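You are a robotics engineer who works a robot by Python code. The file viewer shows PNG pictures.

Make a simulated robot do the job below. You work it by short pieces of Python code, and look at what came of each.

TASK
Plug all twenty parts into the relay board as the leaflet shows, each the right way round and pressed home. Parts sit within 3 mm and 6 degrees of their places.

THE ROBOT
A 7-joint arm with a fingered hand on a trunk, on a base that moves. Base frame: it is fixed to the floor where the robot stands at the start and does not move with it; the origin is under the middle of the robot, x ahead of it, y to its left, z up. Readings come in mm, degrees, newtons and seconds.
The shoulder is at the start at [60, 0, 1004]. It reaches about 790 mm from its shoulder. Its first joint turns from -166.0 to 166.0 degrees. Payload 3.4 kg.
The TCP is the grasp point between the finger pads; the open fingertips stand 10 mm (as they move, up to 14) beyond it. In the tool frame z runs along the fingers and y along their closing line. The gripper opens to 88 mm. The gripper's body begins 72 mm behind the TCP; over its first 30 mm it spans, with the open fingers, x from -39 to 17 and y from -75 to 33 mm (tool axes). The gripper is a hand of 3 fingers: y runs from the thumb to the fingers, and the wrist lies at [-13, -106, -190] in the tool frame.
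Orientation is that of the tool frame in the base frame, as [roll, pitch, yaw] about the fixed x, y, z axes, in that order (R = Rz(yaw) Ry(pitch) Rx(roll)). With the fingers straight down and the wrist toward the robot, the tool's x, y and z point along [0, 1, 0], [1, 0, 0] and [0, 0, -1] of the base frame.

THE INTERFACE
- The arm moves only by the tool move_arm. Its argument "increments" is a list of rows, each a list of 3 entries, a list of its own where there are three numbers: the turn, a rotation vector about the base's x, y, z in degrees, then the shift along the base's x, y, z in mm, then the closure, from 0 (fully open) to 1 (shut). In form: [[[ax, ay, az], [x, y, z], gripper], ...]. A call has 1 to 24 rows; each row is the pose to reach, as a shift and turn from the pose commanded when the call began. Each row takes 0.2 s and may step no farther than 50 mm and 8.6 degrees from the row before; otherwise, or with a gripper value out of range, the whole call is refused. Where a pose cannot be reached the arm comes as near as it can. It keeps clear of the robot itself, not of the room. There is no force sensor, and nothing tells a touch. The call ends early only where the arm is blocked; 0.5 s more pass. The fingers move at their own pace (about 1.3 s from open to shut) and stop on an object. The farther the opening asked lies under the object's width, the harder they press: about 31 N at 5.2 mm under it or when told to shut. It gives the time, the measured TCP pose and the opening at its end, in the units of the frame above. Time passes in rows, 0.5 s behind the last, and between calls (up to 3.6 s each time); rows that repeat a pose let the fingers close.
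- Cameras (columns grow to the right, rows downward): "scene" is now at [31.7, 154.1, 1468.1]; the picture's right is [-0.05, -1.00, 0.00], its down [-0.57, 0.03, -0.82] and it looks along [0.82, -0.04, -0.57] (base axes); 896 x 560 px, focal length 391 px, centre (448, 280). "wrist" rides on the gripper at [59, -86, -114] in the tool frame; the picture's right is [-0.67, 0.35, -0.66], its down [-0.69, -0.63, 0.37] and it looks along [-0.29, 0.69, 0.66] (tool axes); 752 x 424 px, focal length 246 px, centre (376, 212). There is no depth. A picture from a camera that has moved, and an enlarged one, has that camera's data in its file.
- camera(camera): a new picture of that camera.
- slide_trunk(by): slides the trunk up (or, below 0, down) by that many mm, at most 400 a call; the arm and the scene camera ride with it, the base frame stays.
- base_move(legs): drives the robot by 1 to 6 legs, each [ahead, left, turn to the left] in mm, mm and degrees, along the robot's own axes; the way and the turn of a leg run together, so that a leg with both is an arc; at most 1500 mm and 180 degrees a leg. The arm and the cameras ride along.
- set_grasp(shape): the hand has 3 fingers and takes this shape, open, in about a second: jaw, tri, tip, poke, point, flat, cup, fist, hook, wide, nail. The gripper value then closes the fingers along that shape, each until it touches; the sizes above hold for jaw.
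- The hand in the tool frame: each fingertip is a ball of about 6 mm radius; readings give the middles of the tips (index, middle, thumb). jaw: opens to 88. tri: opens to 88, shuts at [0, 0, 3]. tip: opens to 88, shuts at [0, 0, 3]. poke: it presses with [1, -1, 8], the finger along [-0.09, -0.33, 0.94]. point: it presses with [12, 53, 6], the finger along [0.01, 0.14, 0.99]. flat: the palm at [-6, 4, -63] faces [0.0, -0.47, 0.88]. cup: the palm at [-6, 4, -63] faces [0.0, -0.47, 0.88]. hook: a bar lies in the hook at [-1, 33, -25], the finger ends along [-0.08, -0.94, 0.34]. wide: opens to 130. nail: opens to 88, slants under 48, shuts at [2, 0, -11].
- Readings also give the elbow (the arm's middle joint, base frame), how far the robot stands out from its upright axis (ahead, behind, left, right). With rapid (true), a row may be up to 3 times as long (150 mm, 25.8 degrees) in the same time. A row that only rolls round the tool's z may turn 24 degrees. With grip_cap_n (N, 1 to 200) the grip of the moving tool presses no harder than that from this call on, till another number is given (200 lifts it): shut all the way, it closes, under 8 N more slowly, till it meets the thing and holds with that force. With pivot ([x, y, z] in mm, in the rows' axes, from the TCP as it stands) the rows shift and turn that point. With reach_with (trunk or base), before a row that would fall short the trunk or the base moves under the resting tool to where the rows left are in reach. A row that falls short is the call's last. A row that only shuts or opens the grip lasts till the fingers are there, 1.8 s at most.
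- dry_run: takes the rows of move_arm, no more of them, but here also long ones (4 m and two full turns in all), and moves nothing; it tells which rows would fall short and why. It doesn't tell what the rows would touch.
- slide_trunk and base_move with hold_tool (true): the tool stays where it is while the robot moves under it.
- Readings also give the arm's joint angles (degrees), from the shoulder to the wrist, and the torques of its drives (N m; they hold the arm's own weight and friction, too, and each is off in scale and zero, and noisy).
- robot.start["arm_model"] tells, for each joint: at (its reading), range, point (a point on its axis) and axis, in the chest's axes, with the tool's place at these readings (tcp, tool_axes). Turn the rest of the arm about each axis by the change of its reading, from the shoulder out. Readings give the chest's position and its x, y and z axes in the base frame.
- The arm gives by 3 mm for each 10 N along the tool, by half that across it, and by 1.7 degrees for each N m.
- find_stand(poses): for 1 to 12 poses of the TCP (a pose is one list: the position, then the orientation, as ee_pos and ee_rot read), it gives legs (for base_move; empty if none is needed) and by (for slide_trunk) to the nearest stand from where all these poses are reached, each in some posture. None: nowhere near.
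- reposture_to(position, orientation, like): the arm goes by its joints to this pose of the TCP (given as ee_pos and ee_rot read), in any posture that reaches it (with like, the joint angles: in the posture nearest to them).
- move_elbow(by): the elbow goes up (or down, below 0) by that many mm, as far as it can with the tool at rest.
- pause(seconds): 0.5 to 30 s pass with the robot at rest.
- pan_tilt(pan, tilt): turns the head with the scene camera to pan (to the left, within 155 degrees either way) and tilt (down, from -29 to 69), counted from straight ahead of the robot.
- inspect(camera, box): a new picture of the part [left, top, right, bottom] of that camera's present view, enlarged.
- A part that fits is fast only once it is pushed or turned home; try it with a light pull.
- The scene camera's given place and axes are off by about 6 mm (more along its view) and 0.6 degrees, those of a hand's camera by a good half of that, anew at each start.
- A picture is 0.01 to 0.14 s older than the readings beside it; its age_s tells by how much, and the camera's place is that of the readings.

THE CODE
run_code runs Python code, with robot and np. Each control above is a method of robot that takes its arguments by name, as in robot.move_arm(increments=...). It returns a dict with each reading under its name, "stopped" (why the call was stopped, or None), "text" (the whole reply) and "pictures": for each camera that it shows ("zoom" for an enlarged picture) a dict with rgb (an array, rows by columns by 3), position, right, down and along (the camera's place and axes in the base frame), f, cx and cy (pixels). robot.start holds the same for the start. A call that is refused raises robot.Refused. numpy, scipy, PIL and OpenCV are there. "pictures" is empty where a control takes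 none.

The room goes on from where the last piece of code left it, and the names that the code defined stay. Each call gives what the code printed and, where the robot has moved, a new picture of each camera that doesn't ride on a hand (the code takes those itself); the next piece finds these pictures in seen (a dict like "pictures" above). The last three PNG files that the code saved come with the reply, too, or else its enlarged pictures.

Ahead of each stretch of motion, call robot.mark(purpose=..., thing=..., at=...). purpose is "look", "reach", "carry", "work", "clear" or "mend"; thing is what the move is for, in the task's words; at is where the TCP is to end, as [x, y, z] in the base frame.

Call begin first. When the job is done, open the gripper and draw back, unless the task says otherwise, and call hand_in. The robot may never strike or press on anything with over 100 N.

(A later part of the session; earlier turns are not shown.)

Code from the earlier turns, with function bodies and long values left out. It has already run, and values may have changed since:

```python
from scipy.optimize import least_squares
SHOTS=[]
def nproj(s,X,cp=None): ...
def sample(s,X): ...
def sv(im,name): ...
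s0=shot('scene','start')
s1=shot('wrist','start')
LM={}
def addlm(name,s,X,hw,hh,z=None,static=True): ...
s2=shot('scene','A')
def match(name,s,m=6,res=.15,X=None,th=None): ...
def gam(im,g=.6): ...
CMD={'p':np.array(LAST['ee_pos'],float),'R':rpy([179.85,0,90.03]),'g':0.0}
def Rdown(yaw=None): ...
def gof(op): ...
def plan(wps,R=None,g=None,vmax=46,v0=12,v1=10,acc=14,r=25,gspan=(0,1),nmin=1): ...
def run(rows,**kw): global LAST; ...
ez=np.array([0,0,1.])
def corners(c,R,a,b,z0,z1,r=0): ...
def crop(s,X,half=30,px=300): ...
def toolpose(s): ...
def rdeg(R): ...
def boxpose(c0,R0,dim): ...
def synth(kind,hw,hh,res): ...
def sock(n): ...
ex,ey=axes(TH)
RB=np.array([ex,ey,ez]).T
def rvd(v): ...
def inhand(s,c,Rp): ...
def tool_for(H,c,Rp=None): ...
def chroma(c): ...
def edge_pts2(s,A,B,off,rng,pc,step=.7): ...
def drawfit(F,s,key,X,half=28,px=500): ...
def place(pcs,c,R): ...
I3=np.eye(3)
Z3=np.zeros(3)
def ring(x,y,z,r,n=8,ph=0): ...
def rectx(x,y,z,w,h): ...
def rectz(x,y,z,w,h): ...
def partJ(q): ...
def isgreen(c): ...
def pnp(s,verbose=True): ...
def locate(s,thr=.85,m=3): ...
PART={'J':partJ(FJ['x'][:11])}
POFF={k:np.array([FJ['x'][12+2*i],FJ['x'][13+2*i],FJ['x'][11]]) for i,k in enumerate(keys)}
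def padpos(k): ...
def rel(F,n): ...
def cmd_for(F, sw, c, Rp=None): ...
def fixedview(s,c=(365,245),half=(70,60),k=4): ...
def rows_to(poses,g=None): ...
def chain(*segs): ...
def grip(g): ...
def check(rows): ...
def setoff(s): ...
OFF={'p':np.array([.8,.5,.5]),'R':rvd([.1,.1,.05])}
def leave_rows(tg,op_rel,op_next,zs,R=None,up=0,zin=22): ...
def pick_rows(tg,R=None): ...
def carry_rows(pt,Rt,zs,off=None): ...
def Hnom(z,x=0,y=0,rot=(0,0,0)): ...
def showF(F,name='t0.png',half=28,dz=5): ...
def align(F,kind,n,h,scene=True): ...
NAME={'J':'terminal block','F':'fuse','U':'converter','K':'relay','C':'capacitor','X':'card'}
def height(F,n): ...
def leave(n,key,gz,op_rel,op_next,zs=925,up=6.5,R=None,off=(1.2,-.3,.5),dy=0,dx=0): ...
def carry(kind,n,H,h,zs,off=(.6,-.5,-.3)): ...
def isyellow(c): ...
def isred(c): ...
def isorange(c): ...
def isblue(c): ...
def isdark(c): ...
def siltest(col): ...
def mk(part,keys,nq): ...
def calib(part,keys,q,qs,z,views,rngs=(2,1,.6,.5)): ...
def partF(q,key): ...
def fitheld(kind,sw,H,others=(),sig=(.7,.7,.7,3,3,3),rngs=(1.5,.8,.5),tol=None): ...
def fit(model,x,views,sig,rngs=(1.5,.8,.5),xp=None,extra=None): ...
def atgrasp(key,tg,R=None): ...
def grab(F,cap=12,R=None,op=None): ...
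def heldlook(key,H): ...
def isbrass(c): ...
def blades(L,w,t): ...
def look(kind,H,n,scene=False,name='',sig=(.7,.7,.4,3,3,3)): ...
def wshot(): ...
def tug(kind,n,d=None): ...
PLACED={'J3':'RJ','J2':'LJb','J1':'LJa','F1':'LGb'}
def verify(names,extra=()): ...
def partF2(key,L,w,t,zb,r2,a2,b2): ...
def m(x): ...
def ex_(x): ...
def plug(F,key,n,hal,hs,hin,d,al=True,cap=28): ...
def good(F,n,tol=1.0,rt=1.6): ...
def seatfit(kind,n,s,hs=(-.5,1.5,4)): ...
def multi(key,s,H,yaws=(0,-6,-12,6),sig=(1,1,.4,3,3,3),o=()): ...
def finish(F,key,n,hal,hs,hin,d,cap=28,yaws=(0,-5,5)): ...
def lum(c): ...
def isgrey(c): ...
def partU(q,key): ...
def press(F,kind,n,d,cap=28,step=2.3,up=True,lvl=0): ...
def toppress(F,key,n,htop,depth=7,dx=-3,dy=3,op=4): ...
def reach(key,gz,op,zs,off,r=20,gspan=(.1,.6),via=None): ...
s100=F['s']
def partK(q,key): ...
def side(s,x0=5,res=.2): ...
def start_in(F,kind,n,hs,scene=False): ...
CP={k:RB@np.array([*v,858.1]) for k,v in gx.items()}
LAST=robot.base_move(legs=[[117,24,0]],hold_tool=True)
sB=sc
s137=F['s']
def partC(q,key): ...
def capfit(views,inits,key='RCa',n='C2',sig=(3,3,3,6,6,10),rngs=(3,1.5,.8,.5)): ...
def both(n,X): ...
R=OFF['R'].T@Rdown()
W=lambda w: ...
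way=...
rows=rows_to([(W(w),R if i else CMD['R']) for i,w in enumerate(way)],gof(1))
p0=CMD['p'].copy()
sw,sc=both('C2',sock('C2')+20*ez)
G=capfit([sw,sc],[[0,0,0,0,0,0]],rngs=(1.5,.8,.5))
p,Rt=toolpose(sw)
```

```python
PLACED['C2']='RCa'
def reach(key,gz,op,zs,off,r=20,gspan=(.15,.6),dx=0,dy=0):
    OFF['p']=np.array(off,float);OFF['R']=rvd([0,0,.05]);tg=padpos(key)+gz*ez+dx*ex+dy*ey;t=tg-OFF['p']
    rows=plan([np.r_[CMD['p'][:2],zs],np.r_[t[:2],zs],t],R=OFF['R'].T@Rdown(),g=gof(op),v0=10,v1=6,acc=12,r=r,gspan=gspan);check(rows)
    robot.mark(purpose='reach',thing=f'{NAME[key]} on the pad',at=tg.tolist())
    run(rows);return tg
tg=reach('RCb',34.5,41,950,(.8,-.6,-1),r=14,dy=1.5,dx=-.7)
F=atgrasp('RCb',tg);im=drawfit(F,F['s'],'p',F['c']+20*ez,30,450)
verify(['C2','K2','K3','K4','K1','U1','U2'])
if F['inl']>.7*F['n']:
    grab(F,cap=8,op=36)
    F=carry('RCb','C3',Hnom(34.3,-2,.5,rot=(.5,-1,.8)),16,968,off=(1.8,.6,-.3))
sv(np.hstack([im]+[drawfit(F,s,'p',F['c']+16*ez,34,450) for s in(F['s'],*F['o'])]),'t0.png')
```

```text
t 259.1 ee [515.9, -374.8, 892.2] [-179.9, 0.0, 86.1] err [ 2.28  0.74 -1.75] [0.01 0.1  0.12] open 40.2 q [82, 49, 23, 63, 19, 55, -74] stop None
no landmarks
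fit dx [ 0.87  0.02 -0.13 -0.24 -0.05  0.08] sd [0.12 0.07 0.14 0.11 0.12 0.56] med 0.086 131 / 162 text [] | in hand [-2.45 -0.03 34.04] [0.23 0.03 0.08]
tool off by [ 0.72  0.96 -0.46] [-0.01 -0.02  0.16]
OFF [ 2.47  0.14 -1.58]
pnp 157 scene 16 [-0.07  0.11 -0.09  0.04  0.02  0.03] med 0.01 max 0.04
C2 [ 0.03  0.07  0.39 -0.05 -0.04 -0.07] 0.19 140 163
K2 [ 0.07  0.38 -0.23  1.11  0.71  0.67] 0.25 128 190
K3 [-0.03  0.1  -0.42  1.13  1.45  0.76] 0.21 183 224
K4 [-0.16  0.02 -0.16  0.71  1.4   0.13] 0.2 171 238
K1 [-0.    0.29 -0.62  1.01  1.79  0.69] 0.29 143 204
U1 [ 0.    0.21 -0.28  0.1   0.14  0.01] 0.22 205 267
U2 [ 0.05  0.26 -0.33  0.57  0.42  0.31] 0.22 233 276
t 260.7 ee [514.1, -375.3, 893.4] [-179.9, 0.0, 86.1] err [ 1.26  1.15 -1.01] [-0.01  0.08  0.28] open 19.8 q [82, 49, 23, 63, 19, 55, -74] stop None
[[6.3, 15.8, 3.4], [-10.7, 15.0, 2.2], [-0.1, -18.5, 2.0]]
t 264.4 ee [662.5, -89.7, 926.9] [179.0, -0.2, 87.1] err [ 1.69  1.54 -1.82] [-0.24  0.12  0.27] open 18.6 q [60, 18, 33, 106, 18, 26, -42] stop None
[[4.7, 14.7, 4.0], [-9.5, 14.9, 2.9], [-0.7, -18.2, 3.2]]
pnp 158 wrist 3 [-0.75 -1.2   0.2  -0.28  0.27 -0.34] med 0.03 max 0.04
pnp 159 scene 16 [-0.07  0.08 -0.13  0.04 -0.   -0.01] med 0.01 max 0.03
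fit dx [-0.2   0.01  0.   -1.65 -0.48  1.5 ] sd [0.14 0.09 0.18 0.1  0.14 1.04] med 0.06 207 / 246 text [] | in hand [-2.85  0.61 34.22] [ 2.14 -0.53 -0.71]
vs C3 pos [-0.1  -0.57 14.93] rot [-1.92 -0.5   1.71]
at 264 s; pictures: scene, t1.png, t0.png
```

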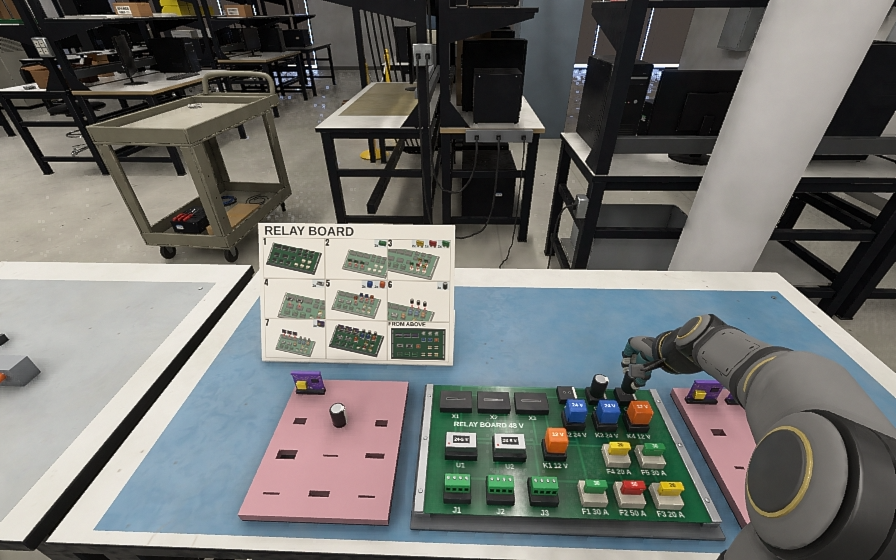

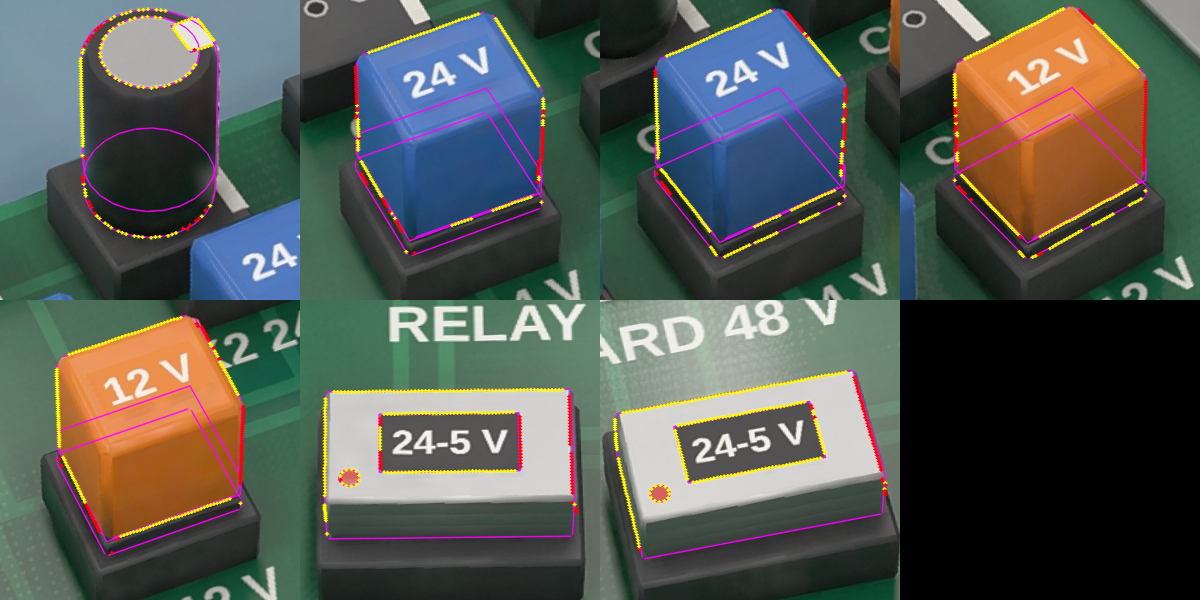

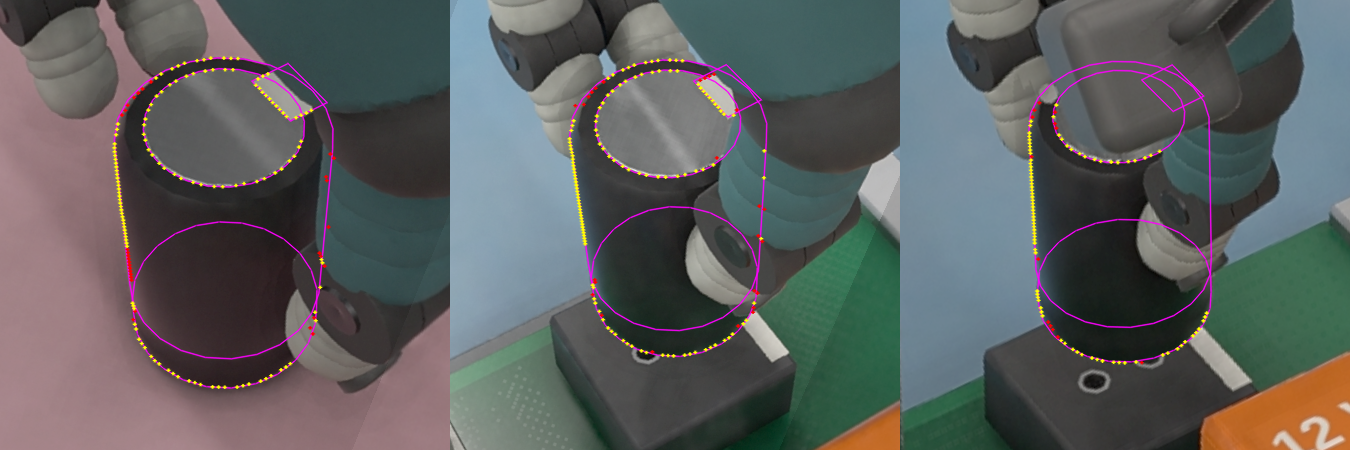

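```python
s157=SHOTS[157]
def newlm(name,ref,X,hw,hh,first):
    addlm(name,ref,X,hw,hh);obs=[(ref,LM[name]['n'])]
    for s in SHOTS[first:]:
        if s is ref or sum(s['id'] in l['obs'] for l in LM.values())<5 or len(s['tiles'])<3: continue
        r=match(name,s,2)
        if r and r[1]>.9: obs.append((s,r[0]))
    if sum(s['cam']=='wrist' for s,_ in obs)<2: LM.pop(name);print(name,'dropped');return
    so=least_squares(lambda X:np.concatenate([(nproj(s,X)-n)*np.linalg.norm(X-s['pos'])/(.08 if s['cam']=='wrist' else .1) for s,n in obs]),X,loss='cauchy')
    LM[name]['X']=so.x;print(name,len(obs),'moved',RB.T@(so.x-X),'med',np.median(np.abs(so.fun)).round(2))
for n,first in[('K1',109),('K2',139),('K3',127),('K4',118),('U1',100),('U2',94)]:
    k=PLACED[n];newlm('p'+n,s157,sock(n)-.3*ez-RB@POFF[k],LM[k]['hw'],LM[k]['hh'],first)
def capstart(F,key,n):
    F=multi(key,wshot(),F['H'],yaws=(0,));rel(F,n)
    pc,Rc_=cmd_for(F,F['s'],sock(n)+13.5*ez)
    rows=plan([pc],R=Rc_,nmin=2);check(rows);run(rows);print(LAST['fingertips'])
    F=multi(key,wshot(),F['H'],yaws=(0,));rel(F,n)
    d=RB.T@(F['c']-sock(n));w=rdeg(F['R']@RB.T)
    if np.abs(d[:2]).max()>1.1 or np.abs(w[:2]).max()>1.6 or abs(w[2])>3.5: print('NOT GOOD');return F
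    F=start_in(F,key,n,(12.8,11,9,6.5,4.2,2));print(LAST['fingertips'])
    return F
F=capstart(F,'RCb','C3');showF(F,half=34,dz=18)
```

```text
pK1 27 moved [-0.17  0.05  0.24] med 0.31
pK2 19 moved [-0.21  0.09  0.29] med 0.21
pK3 22 moved [-0.2   0.11  0.26] med 0.16
pK4 23 moved [-0.23  0.18  0.31] med 0.28
pU1 19 moved [-0.27  0.    0.43] med 0.1
pU2 25 moved [-0.33  0.07  0.5 ] med 0.11
pnp 160 wrist 6 [ 0.34 -0.45  0.95 -0.33  0.51 -0.48] med 0.02 max 0.05
fit dx [ 0.02  0.   -0.01 -0.    0.02 -0.11] sd [0.17 0.1  0.2  0.13 0.18 0.95] med 0.05 125 / 154 text [] | in hand [-2.82  0.73 34.3 ] [ 2.11 -0.47  0.33]
vs C3 pos [-0.03 -0.56 14.92] rot [-1.86 -0.64  0.66]
t 265.1 ee [662.7, -91.8, 925.8] [179.5, -1.9, 86.3] err [ 1.49  0.01 -1.58] [-0.41  0.01  0.14] open 18.1 q [60, 18, 33, 105, 18, 28, -41] stop None
[[4.7, 14.7, 4.0], [-9.5, 14.9, 2.9], [-0.7, -18.2, 3.2]]
pnp 161 wrist 6 [ 0.96  1.38 -1.18 -0.56 -0.62  0.76] med 0.03 max 0.05
fit dx [ 0.03 -0.01 -0.03  0.02  0.   -0.16] sd [0.17 0.09 0.21 0.13 0.19 0.93] med 0.066 134 / 154 text [] | in hand [-2.21  0.53 34.47] [ 0.66 -1.    1.22]
vs C3 pos [-0.28  0.65 13.9 ] rot [ 1.26  0.41 -0.91]
t 266.8 ee [662.8, -91.1, 916.4] [178.9, -1.0, 87.2] err [1.57 0.62 0.96] [-0.06 -0.22  0.11] open 18.6 q [61, 20, 34, 106, 18, 25, -44] stop None
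[0.09, -5.22, 0.85, -2.36, -0.07, 0.05, -0.02]
pnp 162 wrist 5 [ 0.11 -0.43 -1.44  0.36 -0.01 -1.18] med 0.03 max 0.04
fit dx [-0.02 -0.16  0.31  0.84  0.31  0.34] sd [0.17 0.09 0.2  0.13 0.19 0.95] med 0.067 123 / 141 text [] | in hand [-1.9   0.37 33.49] [-0.19 -1.31  0.89]
vs C3 pos [ 0.26 -0.27  5.73] rot [1.3  0.12 0.28]
[[4.7, 14.7, 4.0], [-9.5, 14.9, 2.9], [-0.7, -18.2, 3.2]]
at 267 s; pictures: scene, t0.png
```

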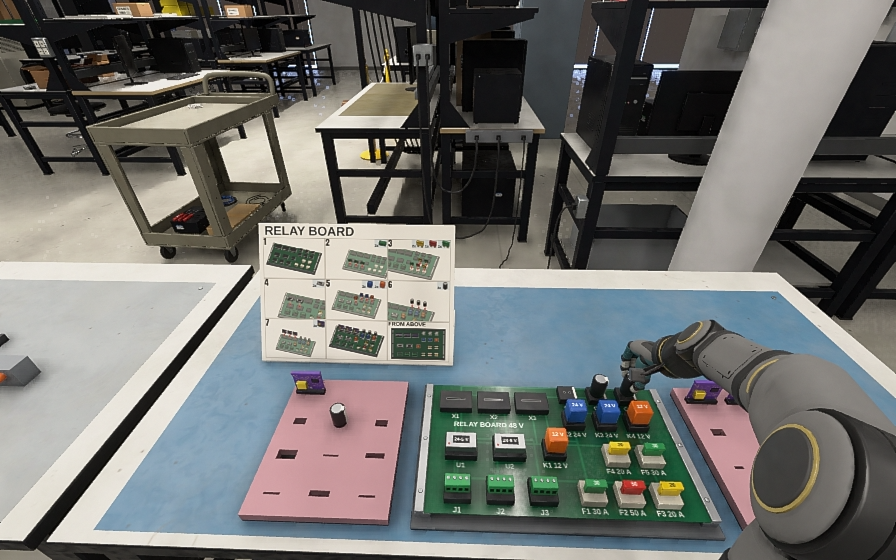

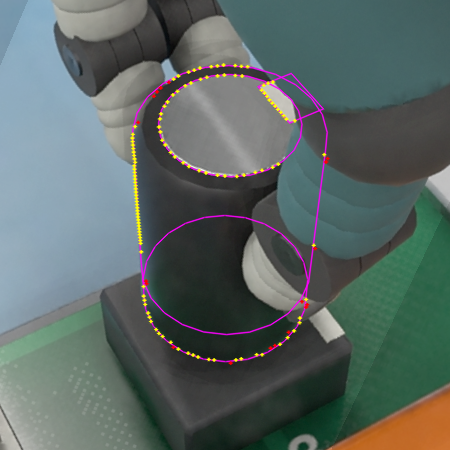

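```python
def overtop(F,key,n,op=37,ztop=39.4,dx=-2.2,dy=2.1):
    p,Rt=toolpose(F['s']);OFF['R']=Rt@CMD['R'].T;OFF['p']=p-CMD['p'];OFF['p'][2]=-.8
    R=OFF['R'].T@Rdown();h=height(F,n);up=sock(n)+dx*ex+dy*ey+(h+ztop+12.5+5.5)*ez-OFF['p'];p0=CMD['p'].copy()
    robot.mark(purpose='work',thing=f'press the {NAME[key]} home in {n}',at=(up+OFF['p']).tolist())
    rows=chain(lambda:rows_to([(p0+2.5*ez,CMD['R'])]),grip(gof(op)),lambda:plan([np.r_[p0[:2],up[2]-3],up],R=R,v0=7,v1=5,acc=5,r=8),grip(gof(1)))
    run(rows,grip_cap_n=8);print(LAST['fingertips'])
    sw,sc=both(n,sock(n)+24*ez)
    G=capfit([sw,sc],[[0,0,h,0,0,0],[0,0,h+1.5,0,0,0]],key,n,rngs=(2,1.2,.8,.5));G['s']=sw;G['o']=[sc]
    print('tool',RB.T@(toolpose(sw)[0]-sock(n)),'top',RB.T@(G['c']+G['R']@[0,0,ztop]-sock(n)));return G
G=overtop(F,'RCb','C3');showF(G,half=40,dz=22)
```

```text
t 271.2 ee [661.5, -90.6, 940.9] [-179.8, 0.0, 86.1] err [ 1.54 -0.11 -1.15] [ 0.05 -0.14  0.18] open 0.0 q [58, 16, 31, 104, 15, 30, -37] stop None
[[4.3, 2.1, 2.8], [-9.1, 4.6, 1.8], [-1.0, -3.2, 2.0]]
pnp 163 wrist 6 [-0.16  0.66  1.13 -0.24  0.13 -0.01] med 0.02 max 0.03
pnp 164 scene 22 [ 0.    0.11 -0.09  0.05 -0.    0.02] med 0.02 max 0.04
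[ 0.52 -0.31  5.29  1.26  0.57 -0.52] 214 272
[ 0.51 -0.31  5.3   1.26  0.57 -0.58] 217 273
tool [-1.45  2.22 62.41] top [ 0.9  -1.18 44.69]
at 271 s; pictures: scene, t0.png
```

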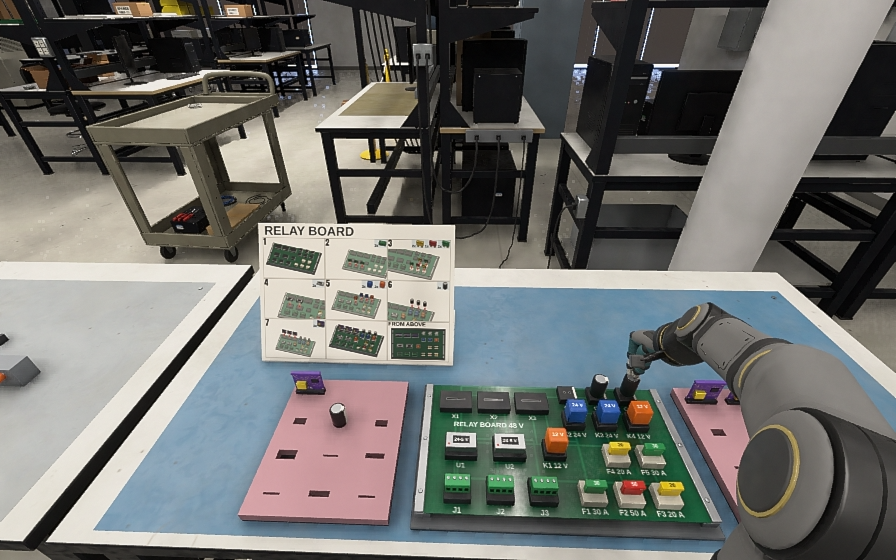

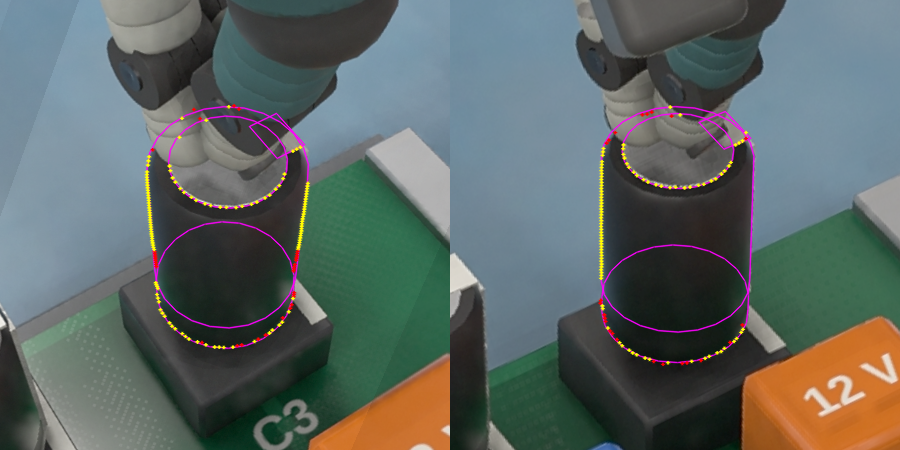

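```python
def pushtop(G,key,n,ztop=39.4,dx=-2.2,dy=2.1,extra=7.3):
    p=toolpose(G['s'])[0];off=p-CMD['p'];t=RB.T@(G['c']+G['R']@[0,0,ztop]-sock(n));zc=t[2]+12.4;ze=ztop+12.6
    way=[(t[0]+dx,t[1]+dy,zc+1.5),(t[0]+dx,t[1]+dy,zc-1.5)]
    k=int(np.ceil((zc-1.5-(ze-extra))/2.8))
    for i in range(1,k+1):
        f=min(1,i/2);way.append((t[0]*(1-f)+dx,t[1]*(1-f)+dy,zc-1.5+(ze-extra-zc+1.5)*i/k))
    run(rows_to([(sock(n)+RB@np.array(w)-off,CMD['R']) for w in way]));print(LAST['fingertips'],LAST['joint torques'])
    sw,sc=both(n,sock(n)+22*ez)
    G=capfit([sw,sc],[[0,0,.3,0,0,0],[0,0,2.5,0,0,0]],key,n,rngs=(2,1.2,.8,.5));G['s']=sw;G['o']=[sc]
    print('tool',RB.T@(toolpose(sw)[0]-sock(n)));return G
G=pushtop(G,'RCb','C3');showF(G,half=40,dz=22)
```

```text
t 273.1 ee [659.8, -90.1, 929.1] [-179.9, 0.2, 86.1] err [0.6  0.45 4.76] [-0.15 -0.23  0.18] open 0.0 q [58, 17, 31, 105, 15, 27, -38] stop None
[[4.3, 2.1, 2.8], [-8.6, 4.2, 2.8], [-1.6, -1.6, 1.6]] [0.13, -2.17, 0.16, -0.16, -0.37, 0.51, -0.14]
pnp 165 wrist 6 [ 0.3   2.52 -2.21  0.63  1.47  1.2 ] med 0.03 max 0.04
pnp 166 scene 22 [ 0.03  0.11 -0.04  0.06 -0.   -0.  ] med 0.01 max 0.06
[ 0.33 -0.22  0.1  -0.25 -0.19  2.09] 209 267
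[ 0.29 -0.18  0.24 -0.28 -0.26  4.38] 251 315
tool [-3.03  3.18 51.52]
at 273 s; pictures: scene, t0.png
```

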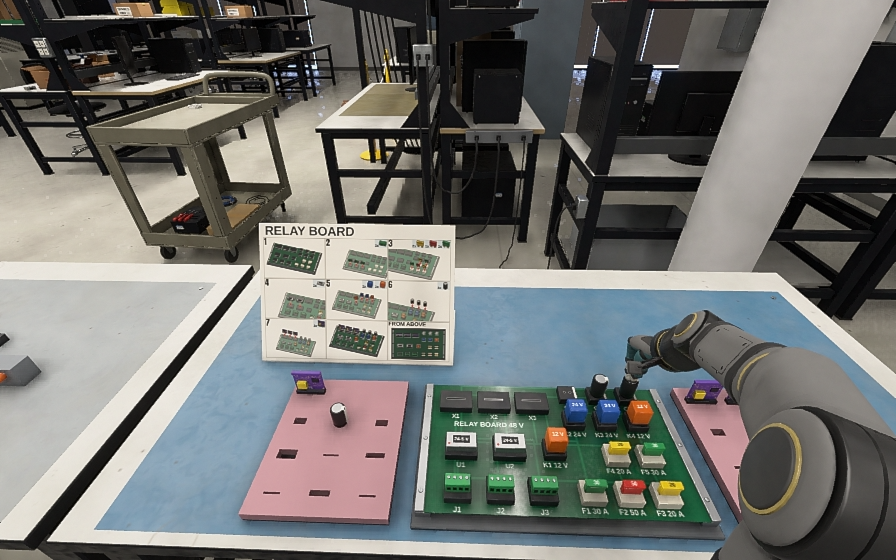

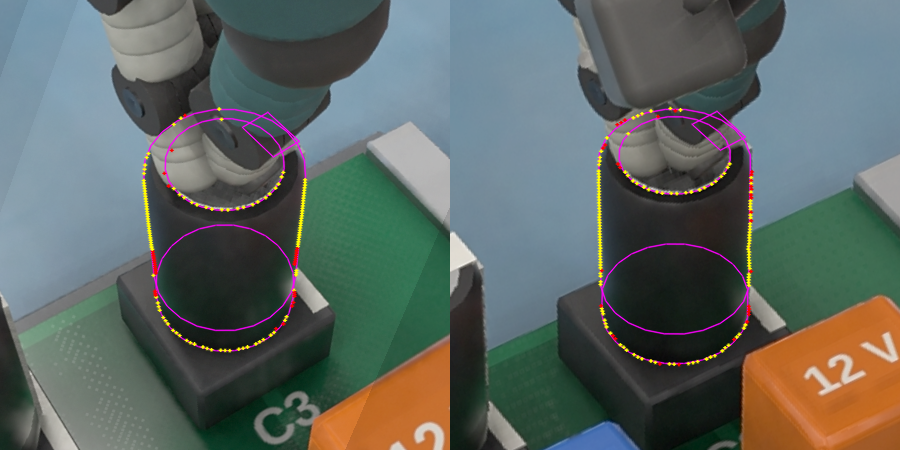

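```python
PLACED['C3']='RCb'
tg=reach('LC',34.5,41,952,(2.2,1,-.5),r=14,dy=1.5,dx=-.7,gspan=(.3,.7))
F=atgrasp('LC',tg);im=drawfit(F,F['s'],'p',F['c']+20*ez,30,450);sLC=F['s']
if F['inl']>.7*F['n']:
    grab(F,cap=8,op=36)
    F=carry('LC','C1',Hnom(34.3,-2.2,.5,rot=(.8,-.8,.5)),16,944,off=(2,.3,-.6))
sv(np.hstack([im]+[drawfit(F,s,'p',F['c']+16*ez,34,450) for s in(F['s'],*F['o'])]),'t0.png')
```

```text
t 277.8 ee [635.0, 440.6, 892.6] [-179.7, 0.0, 86.0] err [ 0.56 -0.2  -0.88] [0.02 0.3  0.02] open 39.2 q [-16, 38, 43, 88, -70, 57, 90] stop None
pnp 167 wrist 3 [ 1.33  1.36  0.2   0.28 -0.11  0.16] med 0.04 max 0.08
fit dx [ 0.07  0.23 -0.28 -0.23 -0.27  0.06] sd [0.1  0.07 0.13 0.11 0.12 0.46] med 0.065 167 / 199 text [] | in hand [ 0.25  1.71 34.13] [ 0.08  0.44 -0.03]
tool off by [-0.91 -1.66 -0.36] [-0.15  0.17  0.04]
OFF [ 1.39 -0.5  -1.13]
t 279.3 ee [635.8, 442.6, 893.1] [179.7, 0.1, 86.2] err [ 0.33  0.21 -0.74] [-0.26 -0.11  0.26] open 19.3 q [-17, 39, 42, 88, -70, 57, 91] stop None
[[5.5, 16.5, 4.1], [-8.8, 15.0, 3.2], [0.6, -17.9, 2.7]]
t 283.5 ee [669.4, 20.2, 930.0] [179.2, -0.4, 86.3] err [0.99 1.48 0.98] [-0.35  0.13 -0.24] open 19.2 q [59, 11, 47, 115, -2, 20, -10] stop None
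[[5.5, 16.5, 4.1], [-8.8, 15.0, 3.2], [-0.4, -17.9, 2.1]]
pnp 168 wrist 8 [ 0.1   1.37 -0.96  0.96  0.07  0.35] med 0.04 max 0.14
pnp 169 scene 21 [ 0.01  0.09 -0.05  0.07  0.03  0.1 ] med 0.02 max 0.05
fit dx [ 0.12  0.22 -0.34 -1.41  0.83  1.84] sd [0.15 0.07 0.17 0.1  0.14 0.79] med 0.062 221 / 260 text [] | in hand [-2.72  0.23 34.59] [ 2.19 -1.64 -1.35]
vs C1 pos [-1.75 -0.12 16.88] rot [-1.72  0.71  1.69]
at 284 s; pictures: scene, t0.png
```

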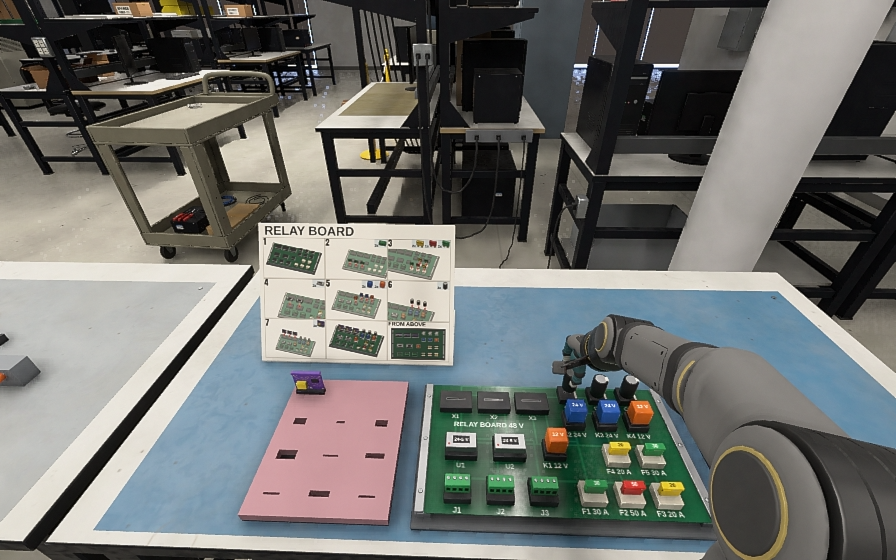

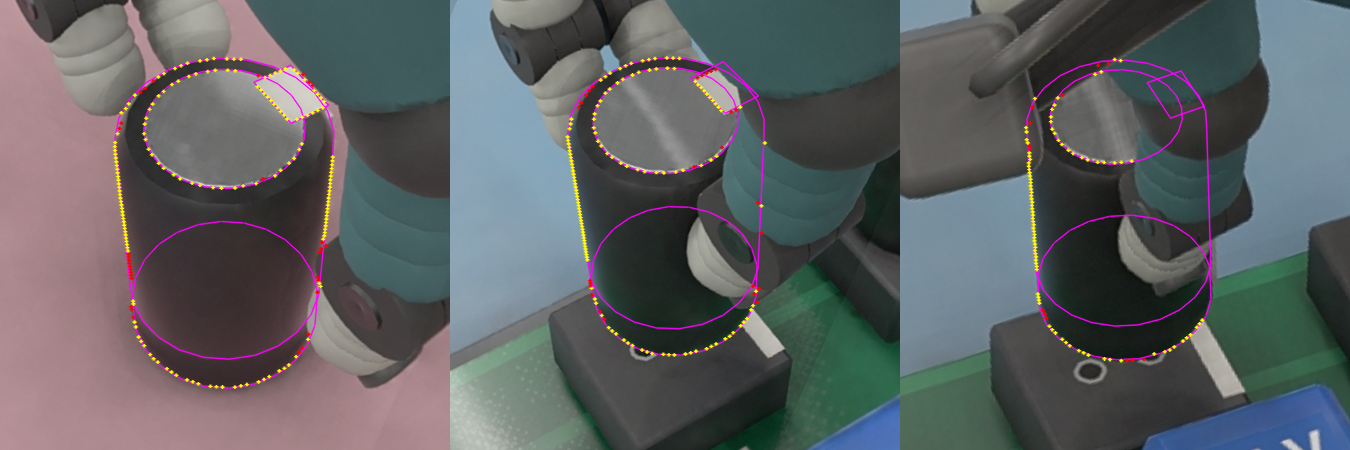

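```python
F=capstart(F,'LC','C1');G=F
if height(F,'C1')<6.8 and F['inl']>.75*F['n']:
    G=overtop(F,'LC','C1')
    if G['inl']>.7*G['n'] and np.abs(G['x'][3:5]).max()<5:
        G=pushtop(G,'LC','C1',extra=8)
showF(G,half=40,dz=22)
```

```text
pnp 170 wrist 8 [ 0.11  1.31 -0.96  0.96  0.07  0.35] med 0.04 max 0.12
fit dx [ 0.11 -0.01 -0.05 -0.14  0.09 -1.82] sd [0.17 0.08 0.2  0.13 0.17 0.67] med 0.034 139 / 149 text [] | in hand [-2.74  0.22 34.58] [ 2.32 -1.66  2.04]
vs C1 pos [-1.77 -0.14 16.9 ] rot [-1.81  0.75 -1.7 ]
t 284.4 ee [672.0, 19.6, 925.7] [178.3, -2.3, 88.4] err [2.4  1.95 0.03] [-0.25  0.01  0.14] open 19.2 q [64, 13, 51, 115, 3, 19, -17] stop None
[[5.5, 16.5, 4.1], [-8.8, 15.0, 3.2], [-0.4, -17.9, 2.1]]
pnp 171 wrist 6 [-0.89 -0.04 -0.83 -0.23  1.35 -0.05] med 0.03 max 0.06
fit dx [ 0.04 -0.02 -0.05  0.01  0.02 -0.02] sd [0.18 0.08 0.2  0.13 0.17 0.71] med 0.032 132 / 146 text [] | in hand [-2.85  0.42 34.79] [ 2.35 -1.62  2.13]
vs C1 pos [ 1.37  0.57 12.39] rot [ 0.03 -0.03  0.15]
NOT GOOD
at 284 s; pictures: scene, t0.png
```

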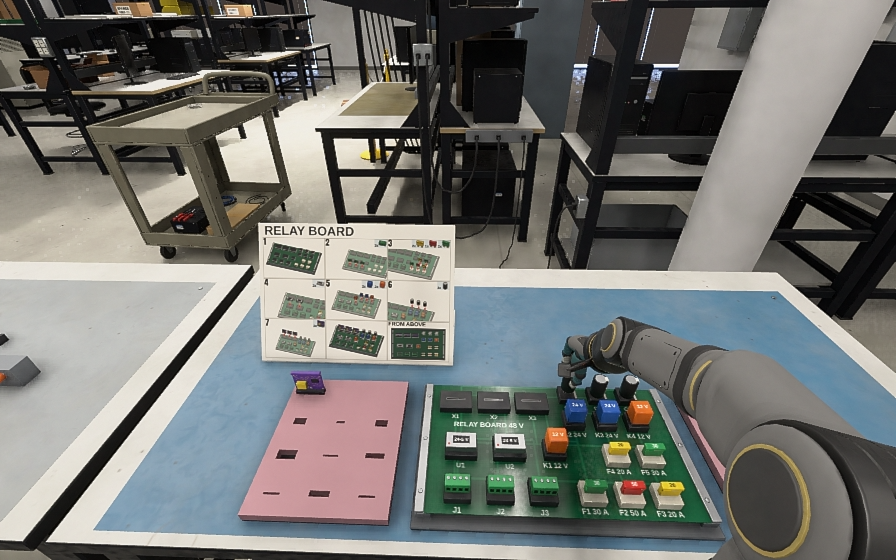

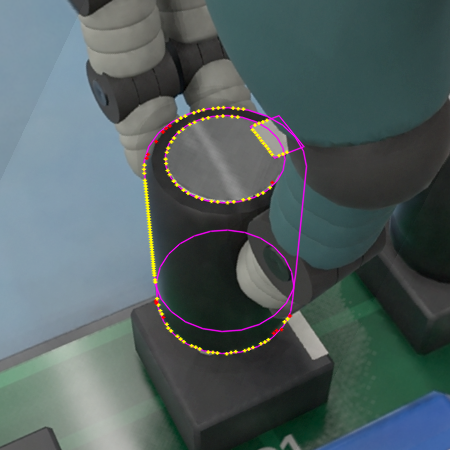

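```python
d=F['c']-sock('C1');d[2]=0;F['c']=F['c']-.25*d
F=start_in(F,'LC','C1',(12.2,11,9,6.5,4.2,2));G=F
if height(F,'C1')<6.8 and F['inl']>.75*F['n']:
    G=overtop(F,'LC','C1')
    if G['inl']>.7*G['n'] and np.abs(G['x'][3:5]).max()<5:
        G=pushtop(G,'LC','C1',extra=8)
showF(G,half=40,dz=22)
```

```text
t 286.1 ee [669.3, 17.3, 915.2] [178.1, -2.3, 88.3] err [ 0.73 -0.02 -0.08] [-0.23 -0.22  0.18] open 20.7 q [64, 14, 51, 116, 2, 18, -17] stop None
[-0.65, -3.6, 0.52, -2.04, -0.19, 0.19, 0.04]
pnp 172 wrist 7 [0.9  1.33 0.78 0.01 0.98 0.2 ] med 0.04 max 0.08
fit dx [-0.12  0.06  0.63  1.25 -0.17 -0.71] sd [0.18 0.08 0.2  0.13 0.18 0.7 ] med 0.047 135 / 146 text [] | in hand [-2.11  0.42 33.51] [ 1.12 -1.41  2.86]
vs C1 pos [ 0.24 -0.6   5.79] rot [ 1.26 -0.35 -0.65]
t 290.6 ee [668.8, 20.0, 941.7] [-179.7, -0.1, 85.9] err [ 0.99  0.61 -0.39] [-0.08  0.12  0.02] open 0.0 q [58, 10, 46, 113, -2, 24, -8] stop None
[[4.9, 2.2, 3.3], [-9.2, 1.6, 2.3], [-0.7, -4.3, 2.1]]
pnp 173 wrist 8 [ 1.42  0.86 -0.42  1.42  0.31 -0.58] med 0.03 max 0.11
pnp 174 scene 21 [-0.04  0.07 -0.05  0.06  0.02  0.08] med 0.02 max 0.05
[-0.25 -0.42  6.08  1.07 -1.35 -1.13] 247 299
[-0.25 -0.41  6.1   1.06 -1.36 -1.14] 245 300
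tool [-1.72  3.   63.03] top [-1.18 -1.14 45.47]
t 292.3 ee [670.1, 19.9, 930.2] [180.0, -0.2, 85.9] err [2.83 1.38 7.14] [-0.   -0.19  0.02] open 0.0 q [56, 11, 45, 114, -4, 21, -7] stop None
[[3.8, 1.3, 3.5], [-9.2, 1.6, 2.3], [-0.7, -4.3, 2.1]] [-0.12, -0.92, -0.82, 0.22, -0.46, 0.73, -0.07]
pnp 175 wrist 8 [ 0.68 -0.44 -0.91 -0.49  0.81  0.15] med 0.03 max 0.22
pnp 176 scene 21 [-0.04  0.18 -0.08  0.09  0.02  0.1 ] med 0.02 max 0.05
[ 0.01 -0.2   0.68 -0.29 -0.34  1.2 ] 211 257
[ 0.   -0.19  0.71 -0.29 -0.36  1.18] 211 256
tool [-2.22  2.58 51.42]
at 292 s; pictures: scene, t0.png
```

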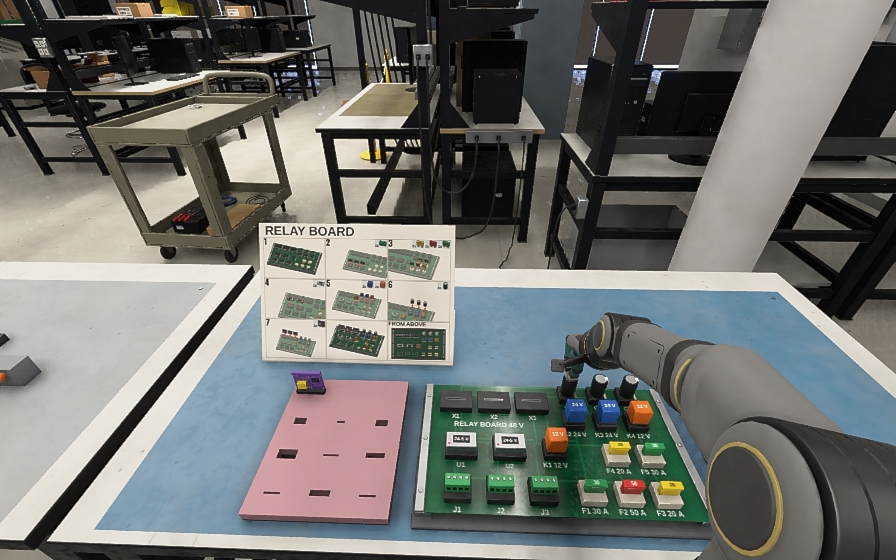

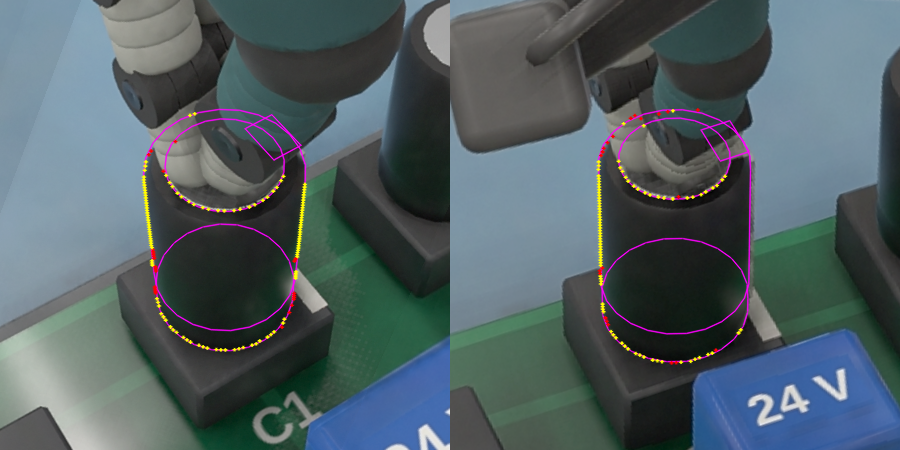

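```python
PLACED['C1']='LC'
def front(s,c,x0,res=.12):
    a=np.arange(-int(32/res),int(32/res)+1)*res;b=np.arange(60,-4,-res)
    X=c+x0*ex-a[None,:,None]*ey+b[:,None,None]*ez;im=gam(sample(s,X)[0],.7)
    for k in range(0,61,10): im[int((60-k)/res),::4]=(255,255,0)
    for k in range(-30,31,10): im[::4,int((k+32)/res)]=(255,255,0)
    return im
sv(np.hstack([front(sLC,CP['LX'],-1.5),front(s1,CP['RXa'],-1.5),front(s137,CP['RXa'],-1.5)]),'t0.png')
V=[(sLC,'LX'),(s137,'RXa'),(SHOTS[156],'RXb'),(SHOTS[157],'RXa')]
sv(np.hstack([gam(crop(s,CP[k]+26*ez,40,380)[0],.7) for s,k in V]),'t1.png')
```

```text
at 292 s; pictures: t0.png, t1.png
```

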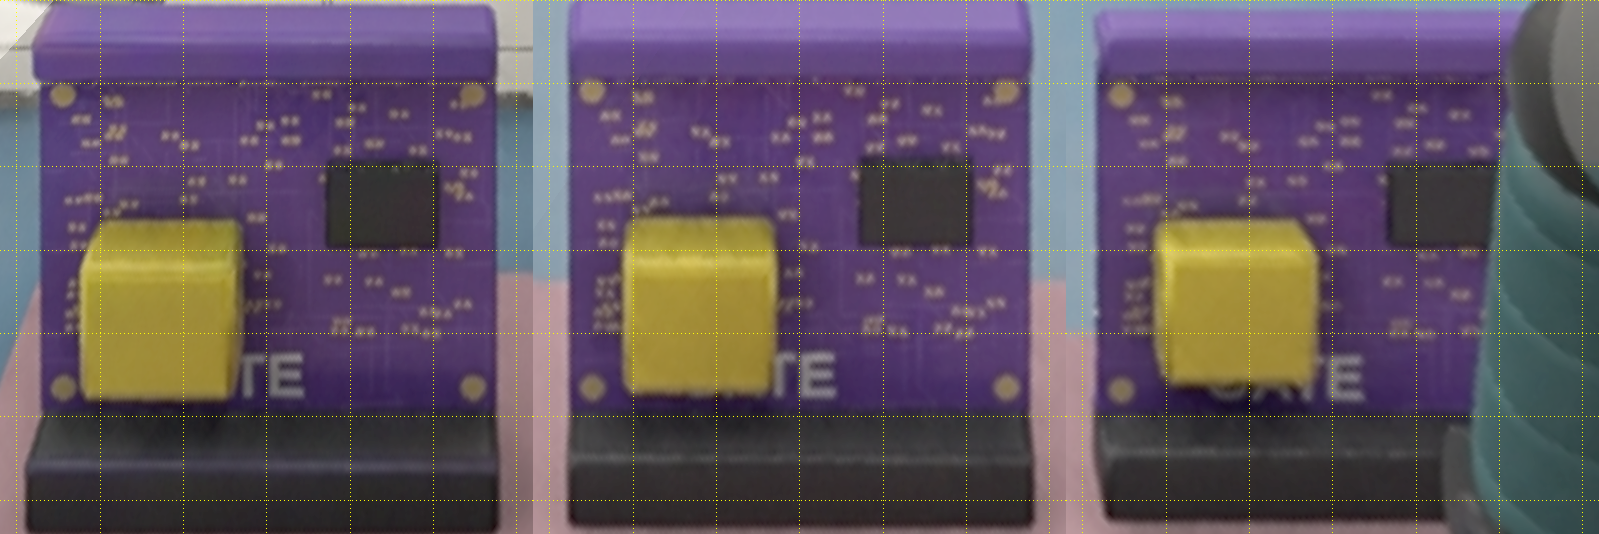

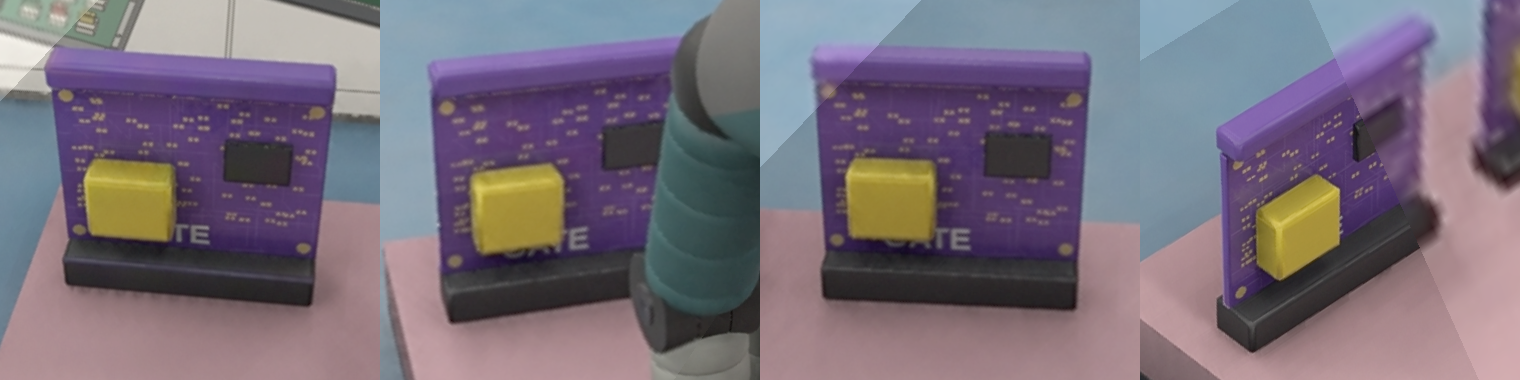

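```python
def ispurple(c): return c[2]>1.45*c[1]+3 and c[0]>1.1*c[1]
def isgold(c): return c[0]>1.1*c[2] and c[1]>.95*c[2] and c[0]>60
FN=np.array([-1.,0,0])
def ringx(x,y,z,r,n=10): t=np.arange(n)*2*np.pi/n;return np.c_[np.full(n,x),y+r*np.cos(t),z+r*np.sin(t)]
def partX(q,key):
    ba,bb,bh,ta,tb,t0,t1,pa,pb,yx,yy,yw,yz0,yz1,cx,cy,cw,cz0,cz1,dy,dz0,dz1=q
    tp=lambda i,o:ispurple(i) and not ispurple(o)
    P=[dict(P=corners(Z3,I3,ba,bb,0,bh,.5),r=.5,trim=.8,gmin=.4,use=lambda i,j:not(i%2 and j%2),test=lambda i,o:lum(i)<85 and not ispurple(i) and not ispurple(o) and np.linalg.norm(i-o)>8),
       dict(P=corners(Z3,I3,ta,tb,t0,t1,.9),r=.9,trim=.6,use=lambda i,j:i%2 or j%2,test=tp),
       dict(P=corners(Z3,I3,pa,pb,bh+4,t0-4,0),r=0,trim=1,use=lambda i,j:i%2!=j%2,test=tp),
       dict(P=corners(np.array([-(yx+pa)/2,yy,0]),I3,(yx-pa)/2,yw/2,yz0,yz1,.9),r=.9,trim=1,test=lambda i,o:isyellow(i) and not isyellow(o)),
       dict(P=corners(np.array([-(cx+pa)/2,cy,0]),I3,(cx-pa)/2,cw/2,cz0,cz1,0),r=0,trim=1,gmin=.5,test=lambda i,o:ispurple(o) and not ispurple(i) and lum(i)<80),
       dict(P=rectx(-pa,0,bh+3,2*pb-3,6),r=0,N=FN,trim=1,gmin=.4,use=lambda i,j:i<2 and j<2,test=lambda i,o:ispurple(i) and not ispurple(o) and lum(o)<100)]
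    for y in(dy,-dy):
        for z in(dz0,dz1): P.append(dict(P=ringx(-pa,y,z,1.5),r=0,N=FN,trim=.1,test=lambda i,o:isgold(i) and ispurple(o)))
    return P
for k in CP: LM.pop(k,None)
XK=list(CP)
def mX(x): return {k:place(partX(x[:22],k),CP[k]+x[22+2*i]*ex+x[23+2*i]*ey,RB) for i,k in enumerate(XK)}
views=[(s,k) for s in(s0,s2) for k in XK]+[(sLC,'LX'),(sB,'LX'),(s100,'LX'),(s1,'RXa'),(s137,'RXa'),(SHOTS[156],'RXb'),(SHOTS[109],'RXa')]
views=[v for v in views if v[0] is not SHOTS[156]]
q=[6,27.7,10,3.3,27.7,52,57.5,1.6,27.2,8,12,18,17.5,33.5,3,-14,13,31,40.5,24.7,13.3,48.7]
FX=fit(mX,q+[0]*6,views,[1.5]*22+[.3]*6,(2,1.2,.7,.5));print(FX['x'],'\n',FX['sd'],FX['med'],FX['inl'],FX['n'])
sv(np.hstack([drawfit(FX,s,k,CP[k]+28*ez,42,500) for s,k in[(sLC,'LX'),(s0,'LX'),(s2,'RXb')]]),'t0.png')
```

```text
[  7.53  27.84   9.04   2.73  27.96  52.    56.7    0.97  27.83   8.69  12.01  18.07  16.96  32.55   2.63 -14.01  13.69  29.83  39.57  24.97  11.69  47.42
   1.69  -0.07   1.79  -0.05   1.74  -0.02] 
 [0.02 0.02 0.03 0.06 0.05 1.5  0.04 0.02 0.01 0.04 0.01 0.03 0.04 0.03 0.07 0.02 0.07 0.07 0.04 0.02 0.04 0.05 0.02 0.01 0.02 0.01 0.03 0.02] 0.07130302352181178 4659 5214
at 292 s; pictures: t0.png
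```

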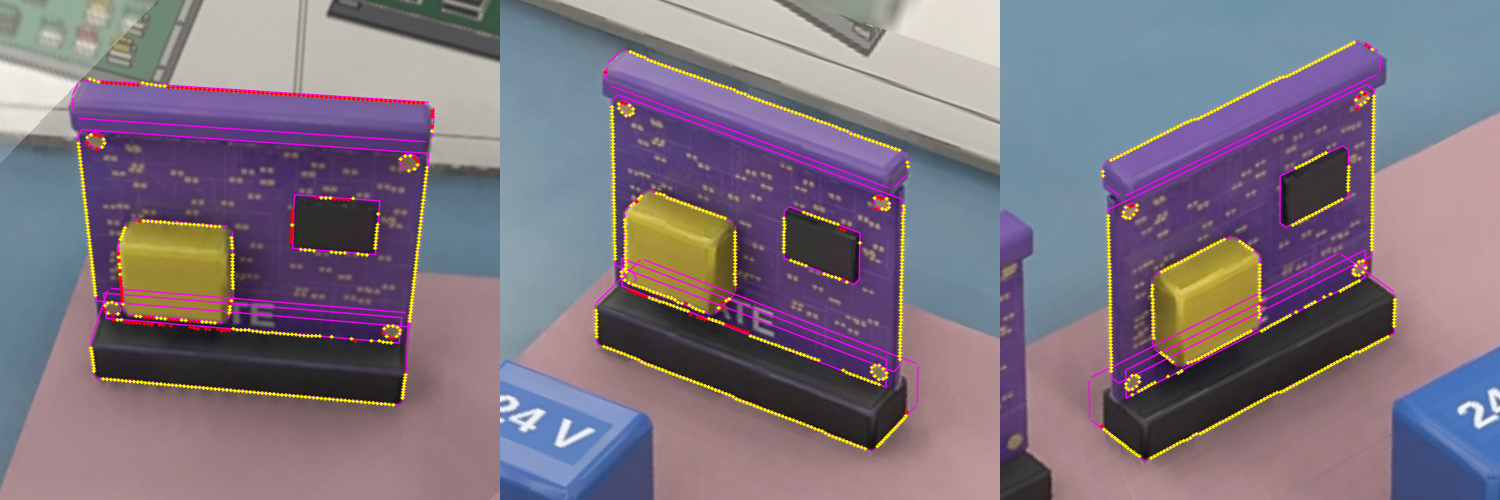

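```python
def partX(q,key):
    ba,bb,bh,ta,tb,t0,t1,pa,pb,yx,yy,yw,yz0,yz1,cx,cy,cw,cz0,cz1,dy,dz0,dz1,bo,po,to=q
    tp=lambda i,o:ispurple(i) and not ispurple(o);V=lambda x,y=0:np.array([x,y,0.]);pf=po-pa
    P=[dict(P=corners(V(bo),I3,ba,bb,0,bh,.5),r=.5,trim=.6,gmin=.4,use=lambda i,j:not(i%2 and j%2),test=lambda i,o:lum(i)<85 and not ispurple(i) and not ispurple(o) and np.linalg.norm(i-o)>8),
       dict(P=corners(V(to),I3,ta,tb,t0,t1,.9),r=.9,trim=.4,test=tp),
       dict(P=corners(V(po),I3,pa,pb,bh+4,t0-4,0),r=0,trim=1,use=lambda i,j:i%2!=j%2,test=tp),
       dict(P=corners(V((pf-yx)/2,yy),I3,(yx+pf)/2,yw/2,yz0,yz1,.9),r=.9,trim=1,test=lambda i,o:isyellow(i) and not isyellow(o)),
       dict(P=corners(V((pf-cx)/2,cy),I3,(cx+pf)/2,cw/2,cz0,cz1,0),r=0,trim=1,gmin=.5,test=lambda i,o:ispurple(o) and not ispurple(i) and lum(i)<80),
       dict(P=rectx(pf,0,bh+3,2*pb-3,6),r=0,N=FN,trim=1,gmin=.4,use=lambda i,j:i<2 and j<2,test=lambda i,o:ispurple(i) and not ispurple(o) and lum(o)<100)]
    for y in(dy,-dy):
        for z in(dz0,dz1): P.append(dict(P=ringx(pf,y,z,1.5),r=0,N=FN,trim=.1,test=lambda i,o:isgold(i) and ispurple(o)))
    return P
def mX(x): return {k:place(partX(x[:25],k),CP[k]+x[25+2*i]*ex+x[26+2*i]*ey,RB) for i,k in enumerate(XK)}
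q=[5.9,27.85,9,2.9,27.9,51,56.7,1,27.8,7,12,18,17,32.5,1,-14,13.7,29.8,39.6,25,11.7,47.4,0,1.7,1.7]
FX=fit(mX,q+[0]*6,views,[1.]*25+[.05]*6,(1.5,1,.7,.5));print(FX['x'],'\n',FX['sd'],FX['med'],FX['inl'],FX['n'])
sv(np.hstack([drawfit(FX,s,k,CP[k]+28*ez,42,500) for s,k in[(sLC,'LX'),(s0,'LX'),(s2,'RXb')]]),'t0.png')
```

```text
[  5.74  27.85   9.03   3.71  27.9   50.81  56.61   0.98  27.82   6.94  12.01  18.07  16.95  32.54   0.87 -14.01  13.7   29.82  39.56  24.96  11.67  47.41
  -0.05   1.77   0.88  -0.04  -0.06   0.04  -0.05  -0.    -0.03] 
 [0.03 0.02 0.03 0.04 0.03 0.07 0.04 0.02 0.01 0.05 0.01 0.03 0.04 0.03 0.07 0.02 0.07 0.07 0.04 0.02 0.04 0.04 0.04 0.04 0.05 0.03 0.01 0.03 0.01 0.03 0.02] 0.07303935631280109 4906 5486
at 292 s; pictures: t0.png
```

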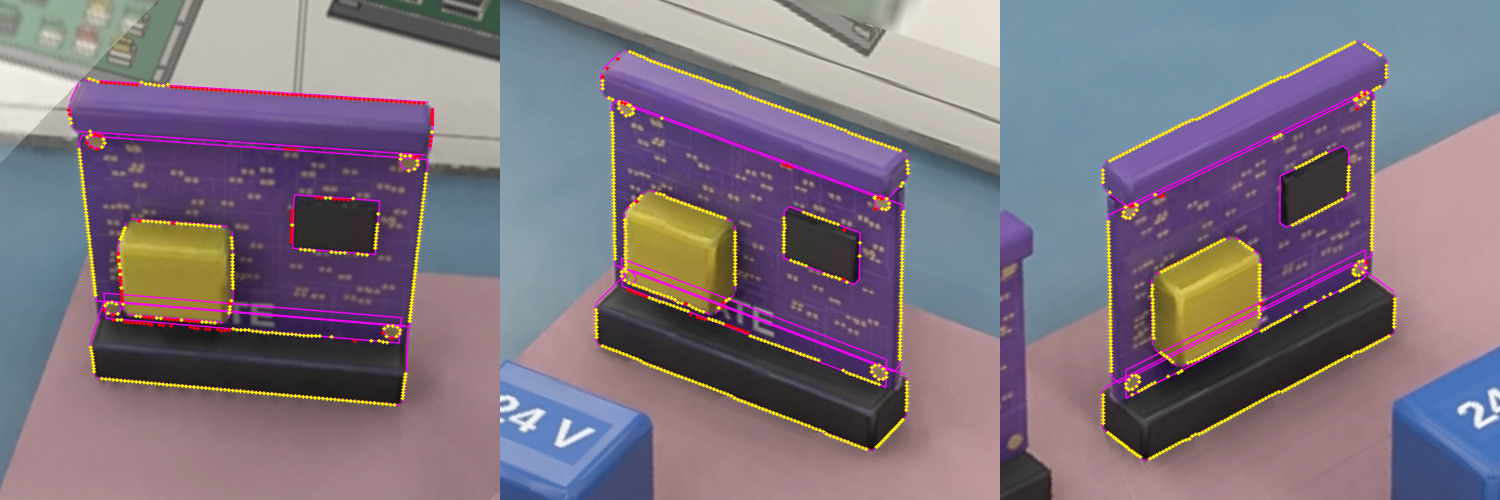

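```python
qX=FX['x'][:25]
for k in XK: PART[k]=partX(qX,k)
_padpos=padpos
def padpos(k): return CP[k] if k in CP else LM[k]['X']+RB@POFF[k]
tg=reach('RXa',56.8,25,954,(1.5,-.3,-1),r=14,dx=.9,gspan=(.2,.6))
F=atgrasp('RXa',tg);showF(F,half=44,dz=32)
verify(['C1','C2','C3'])
```

```text
t 294.9 ee [655.6, -236.6, 916.9] [179.8, 0.1, 86.0] err [1.14 0.18 1.  ] [-0.11 -0.19  0.02] open 24.3 q [72, 40, 39, 80, 1, 38, -44] stop None
no landmarks
fit dx [ 0.89 -0.19  0.02  0.1   0.33  0.12] sd [0.12 0.07 0.15 0.08 0.07 0.07] med 0.034 301 / 333 text [] | in hand [-1.89 -1.6  58.19] [-0.2  -0.51 -0.09]
tool off by [0.5  1.99 1.39] [-0.1  -0.19  0.04]
OFF [2.71 1.51 0.42]
pnp 178 scene 10 [-0.09  0.13 -0.18  0.03  0.    0.02] med 0.02 max 0.04
C1 [-0.04 -0.1   0.5   0.09 -0.02 -0.04] 0.2 147 166
C2 [ 0.03  0.05  0.39 -0.08  0.05  0.13] 0.19 145 167
C3 [-0.02 -0.02  0.42  0.04  0.08 -0.15] 0.18 148 165
at 295 s; pictures: scene, t0.png, t1.png
```

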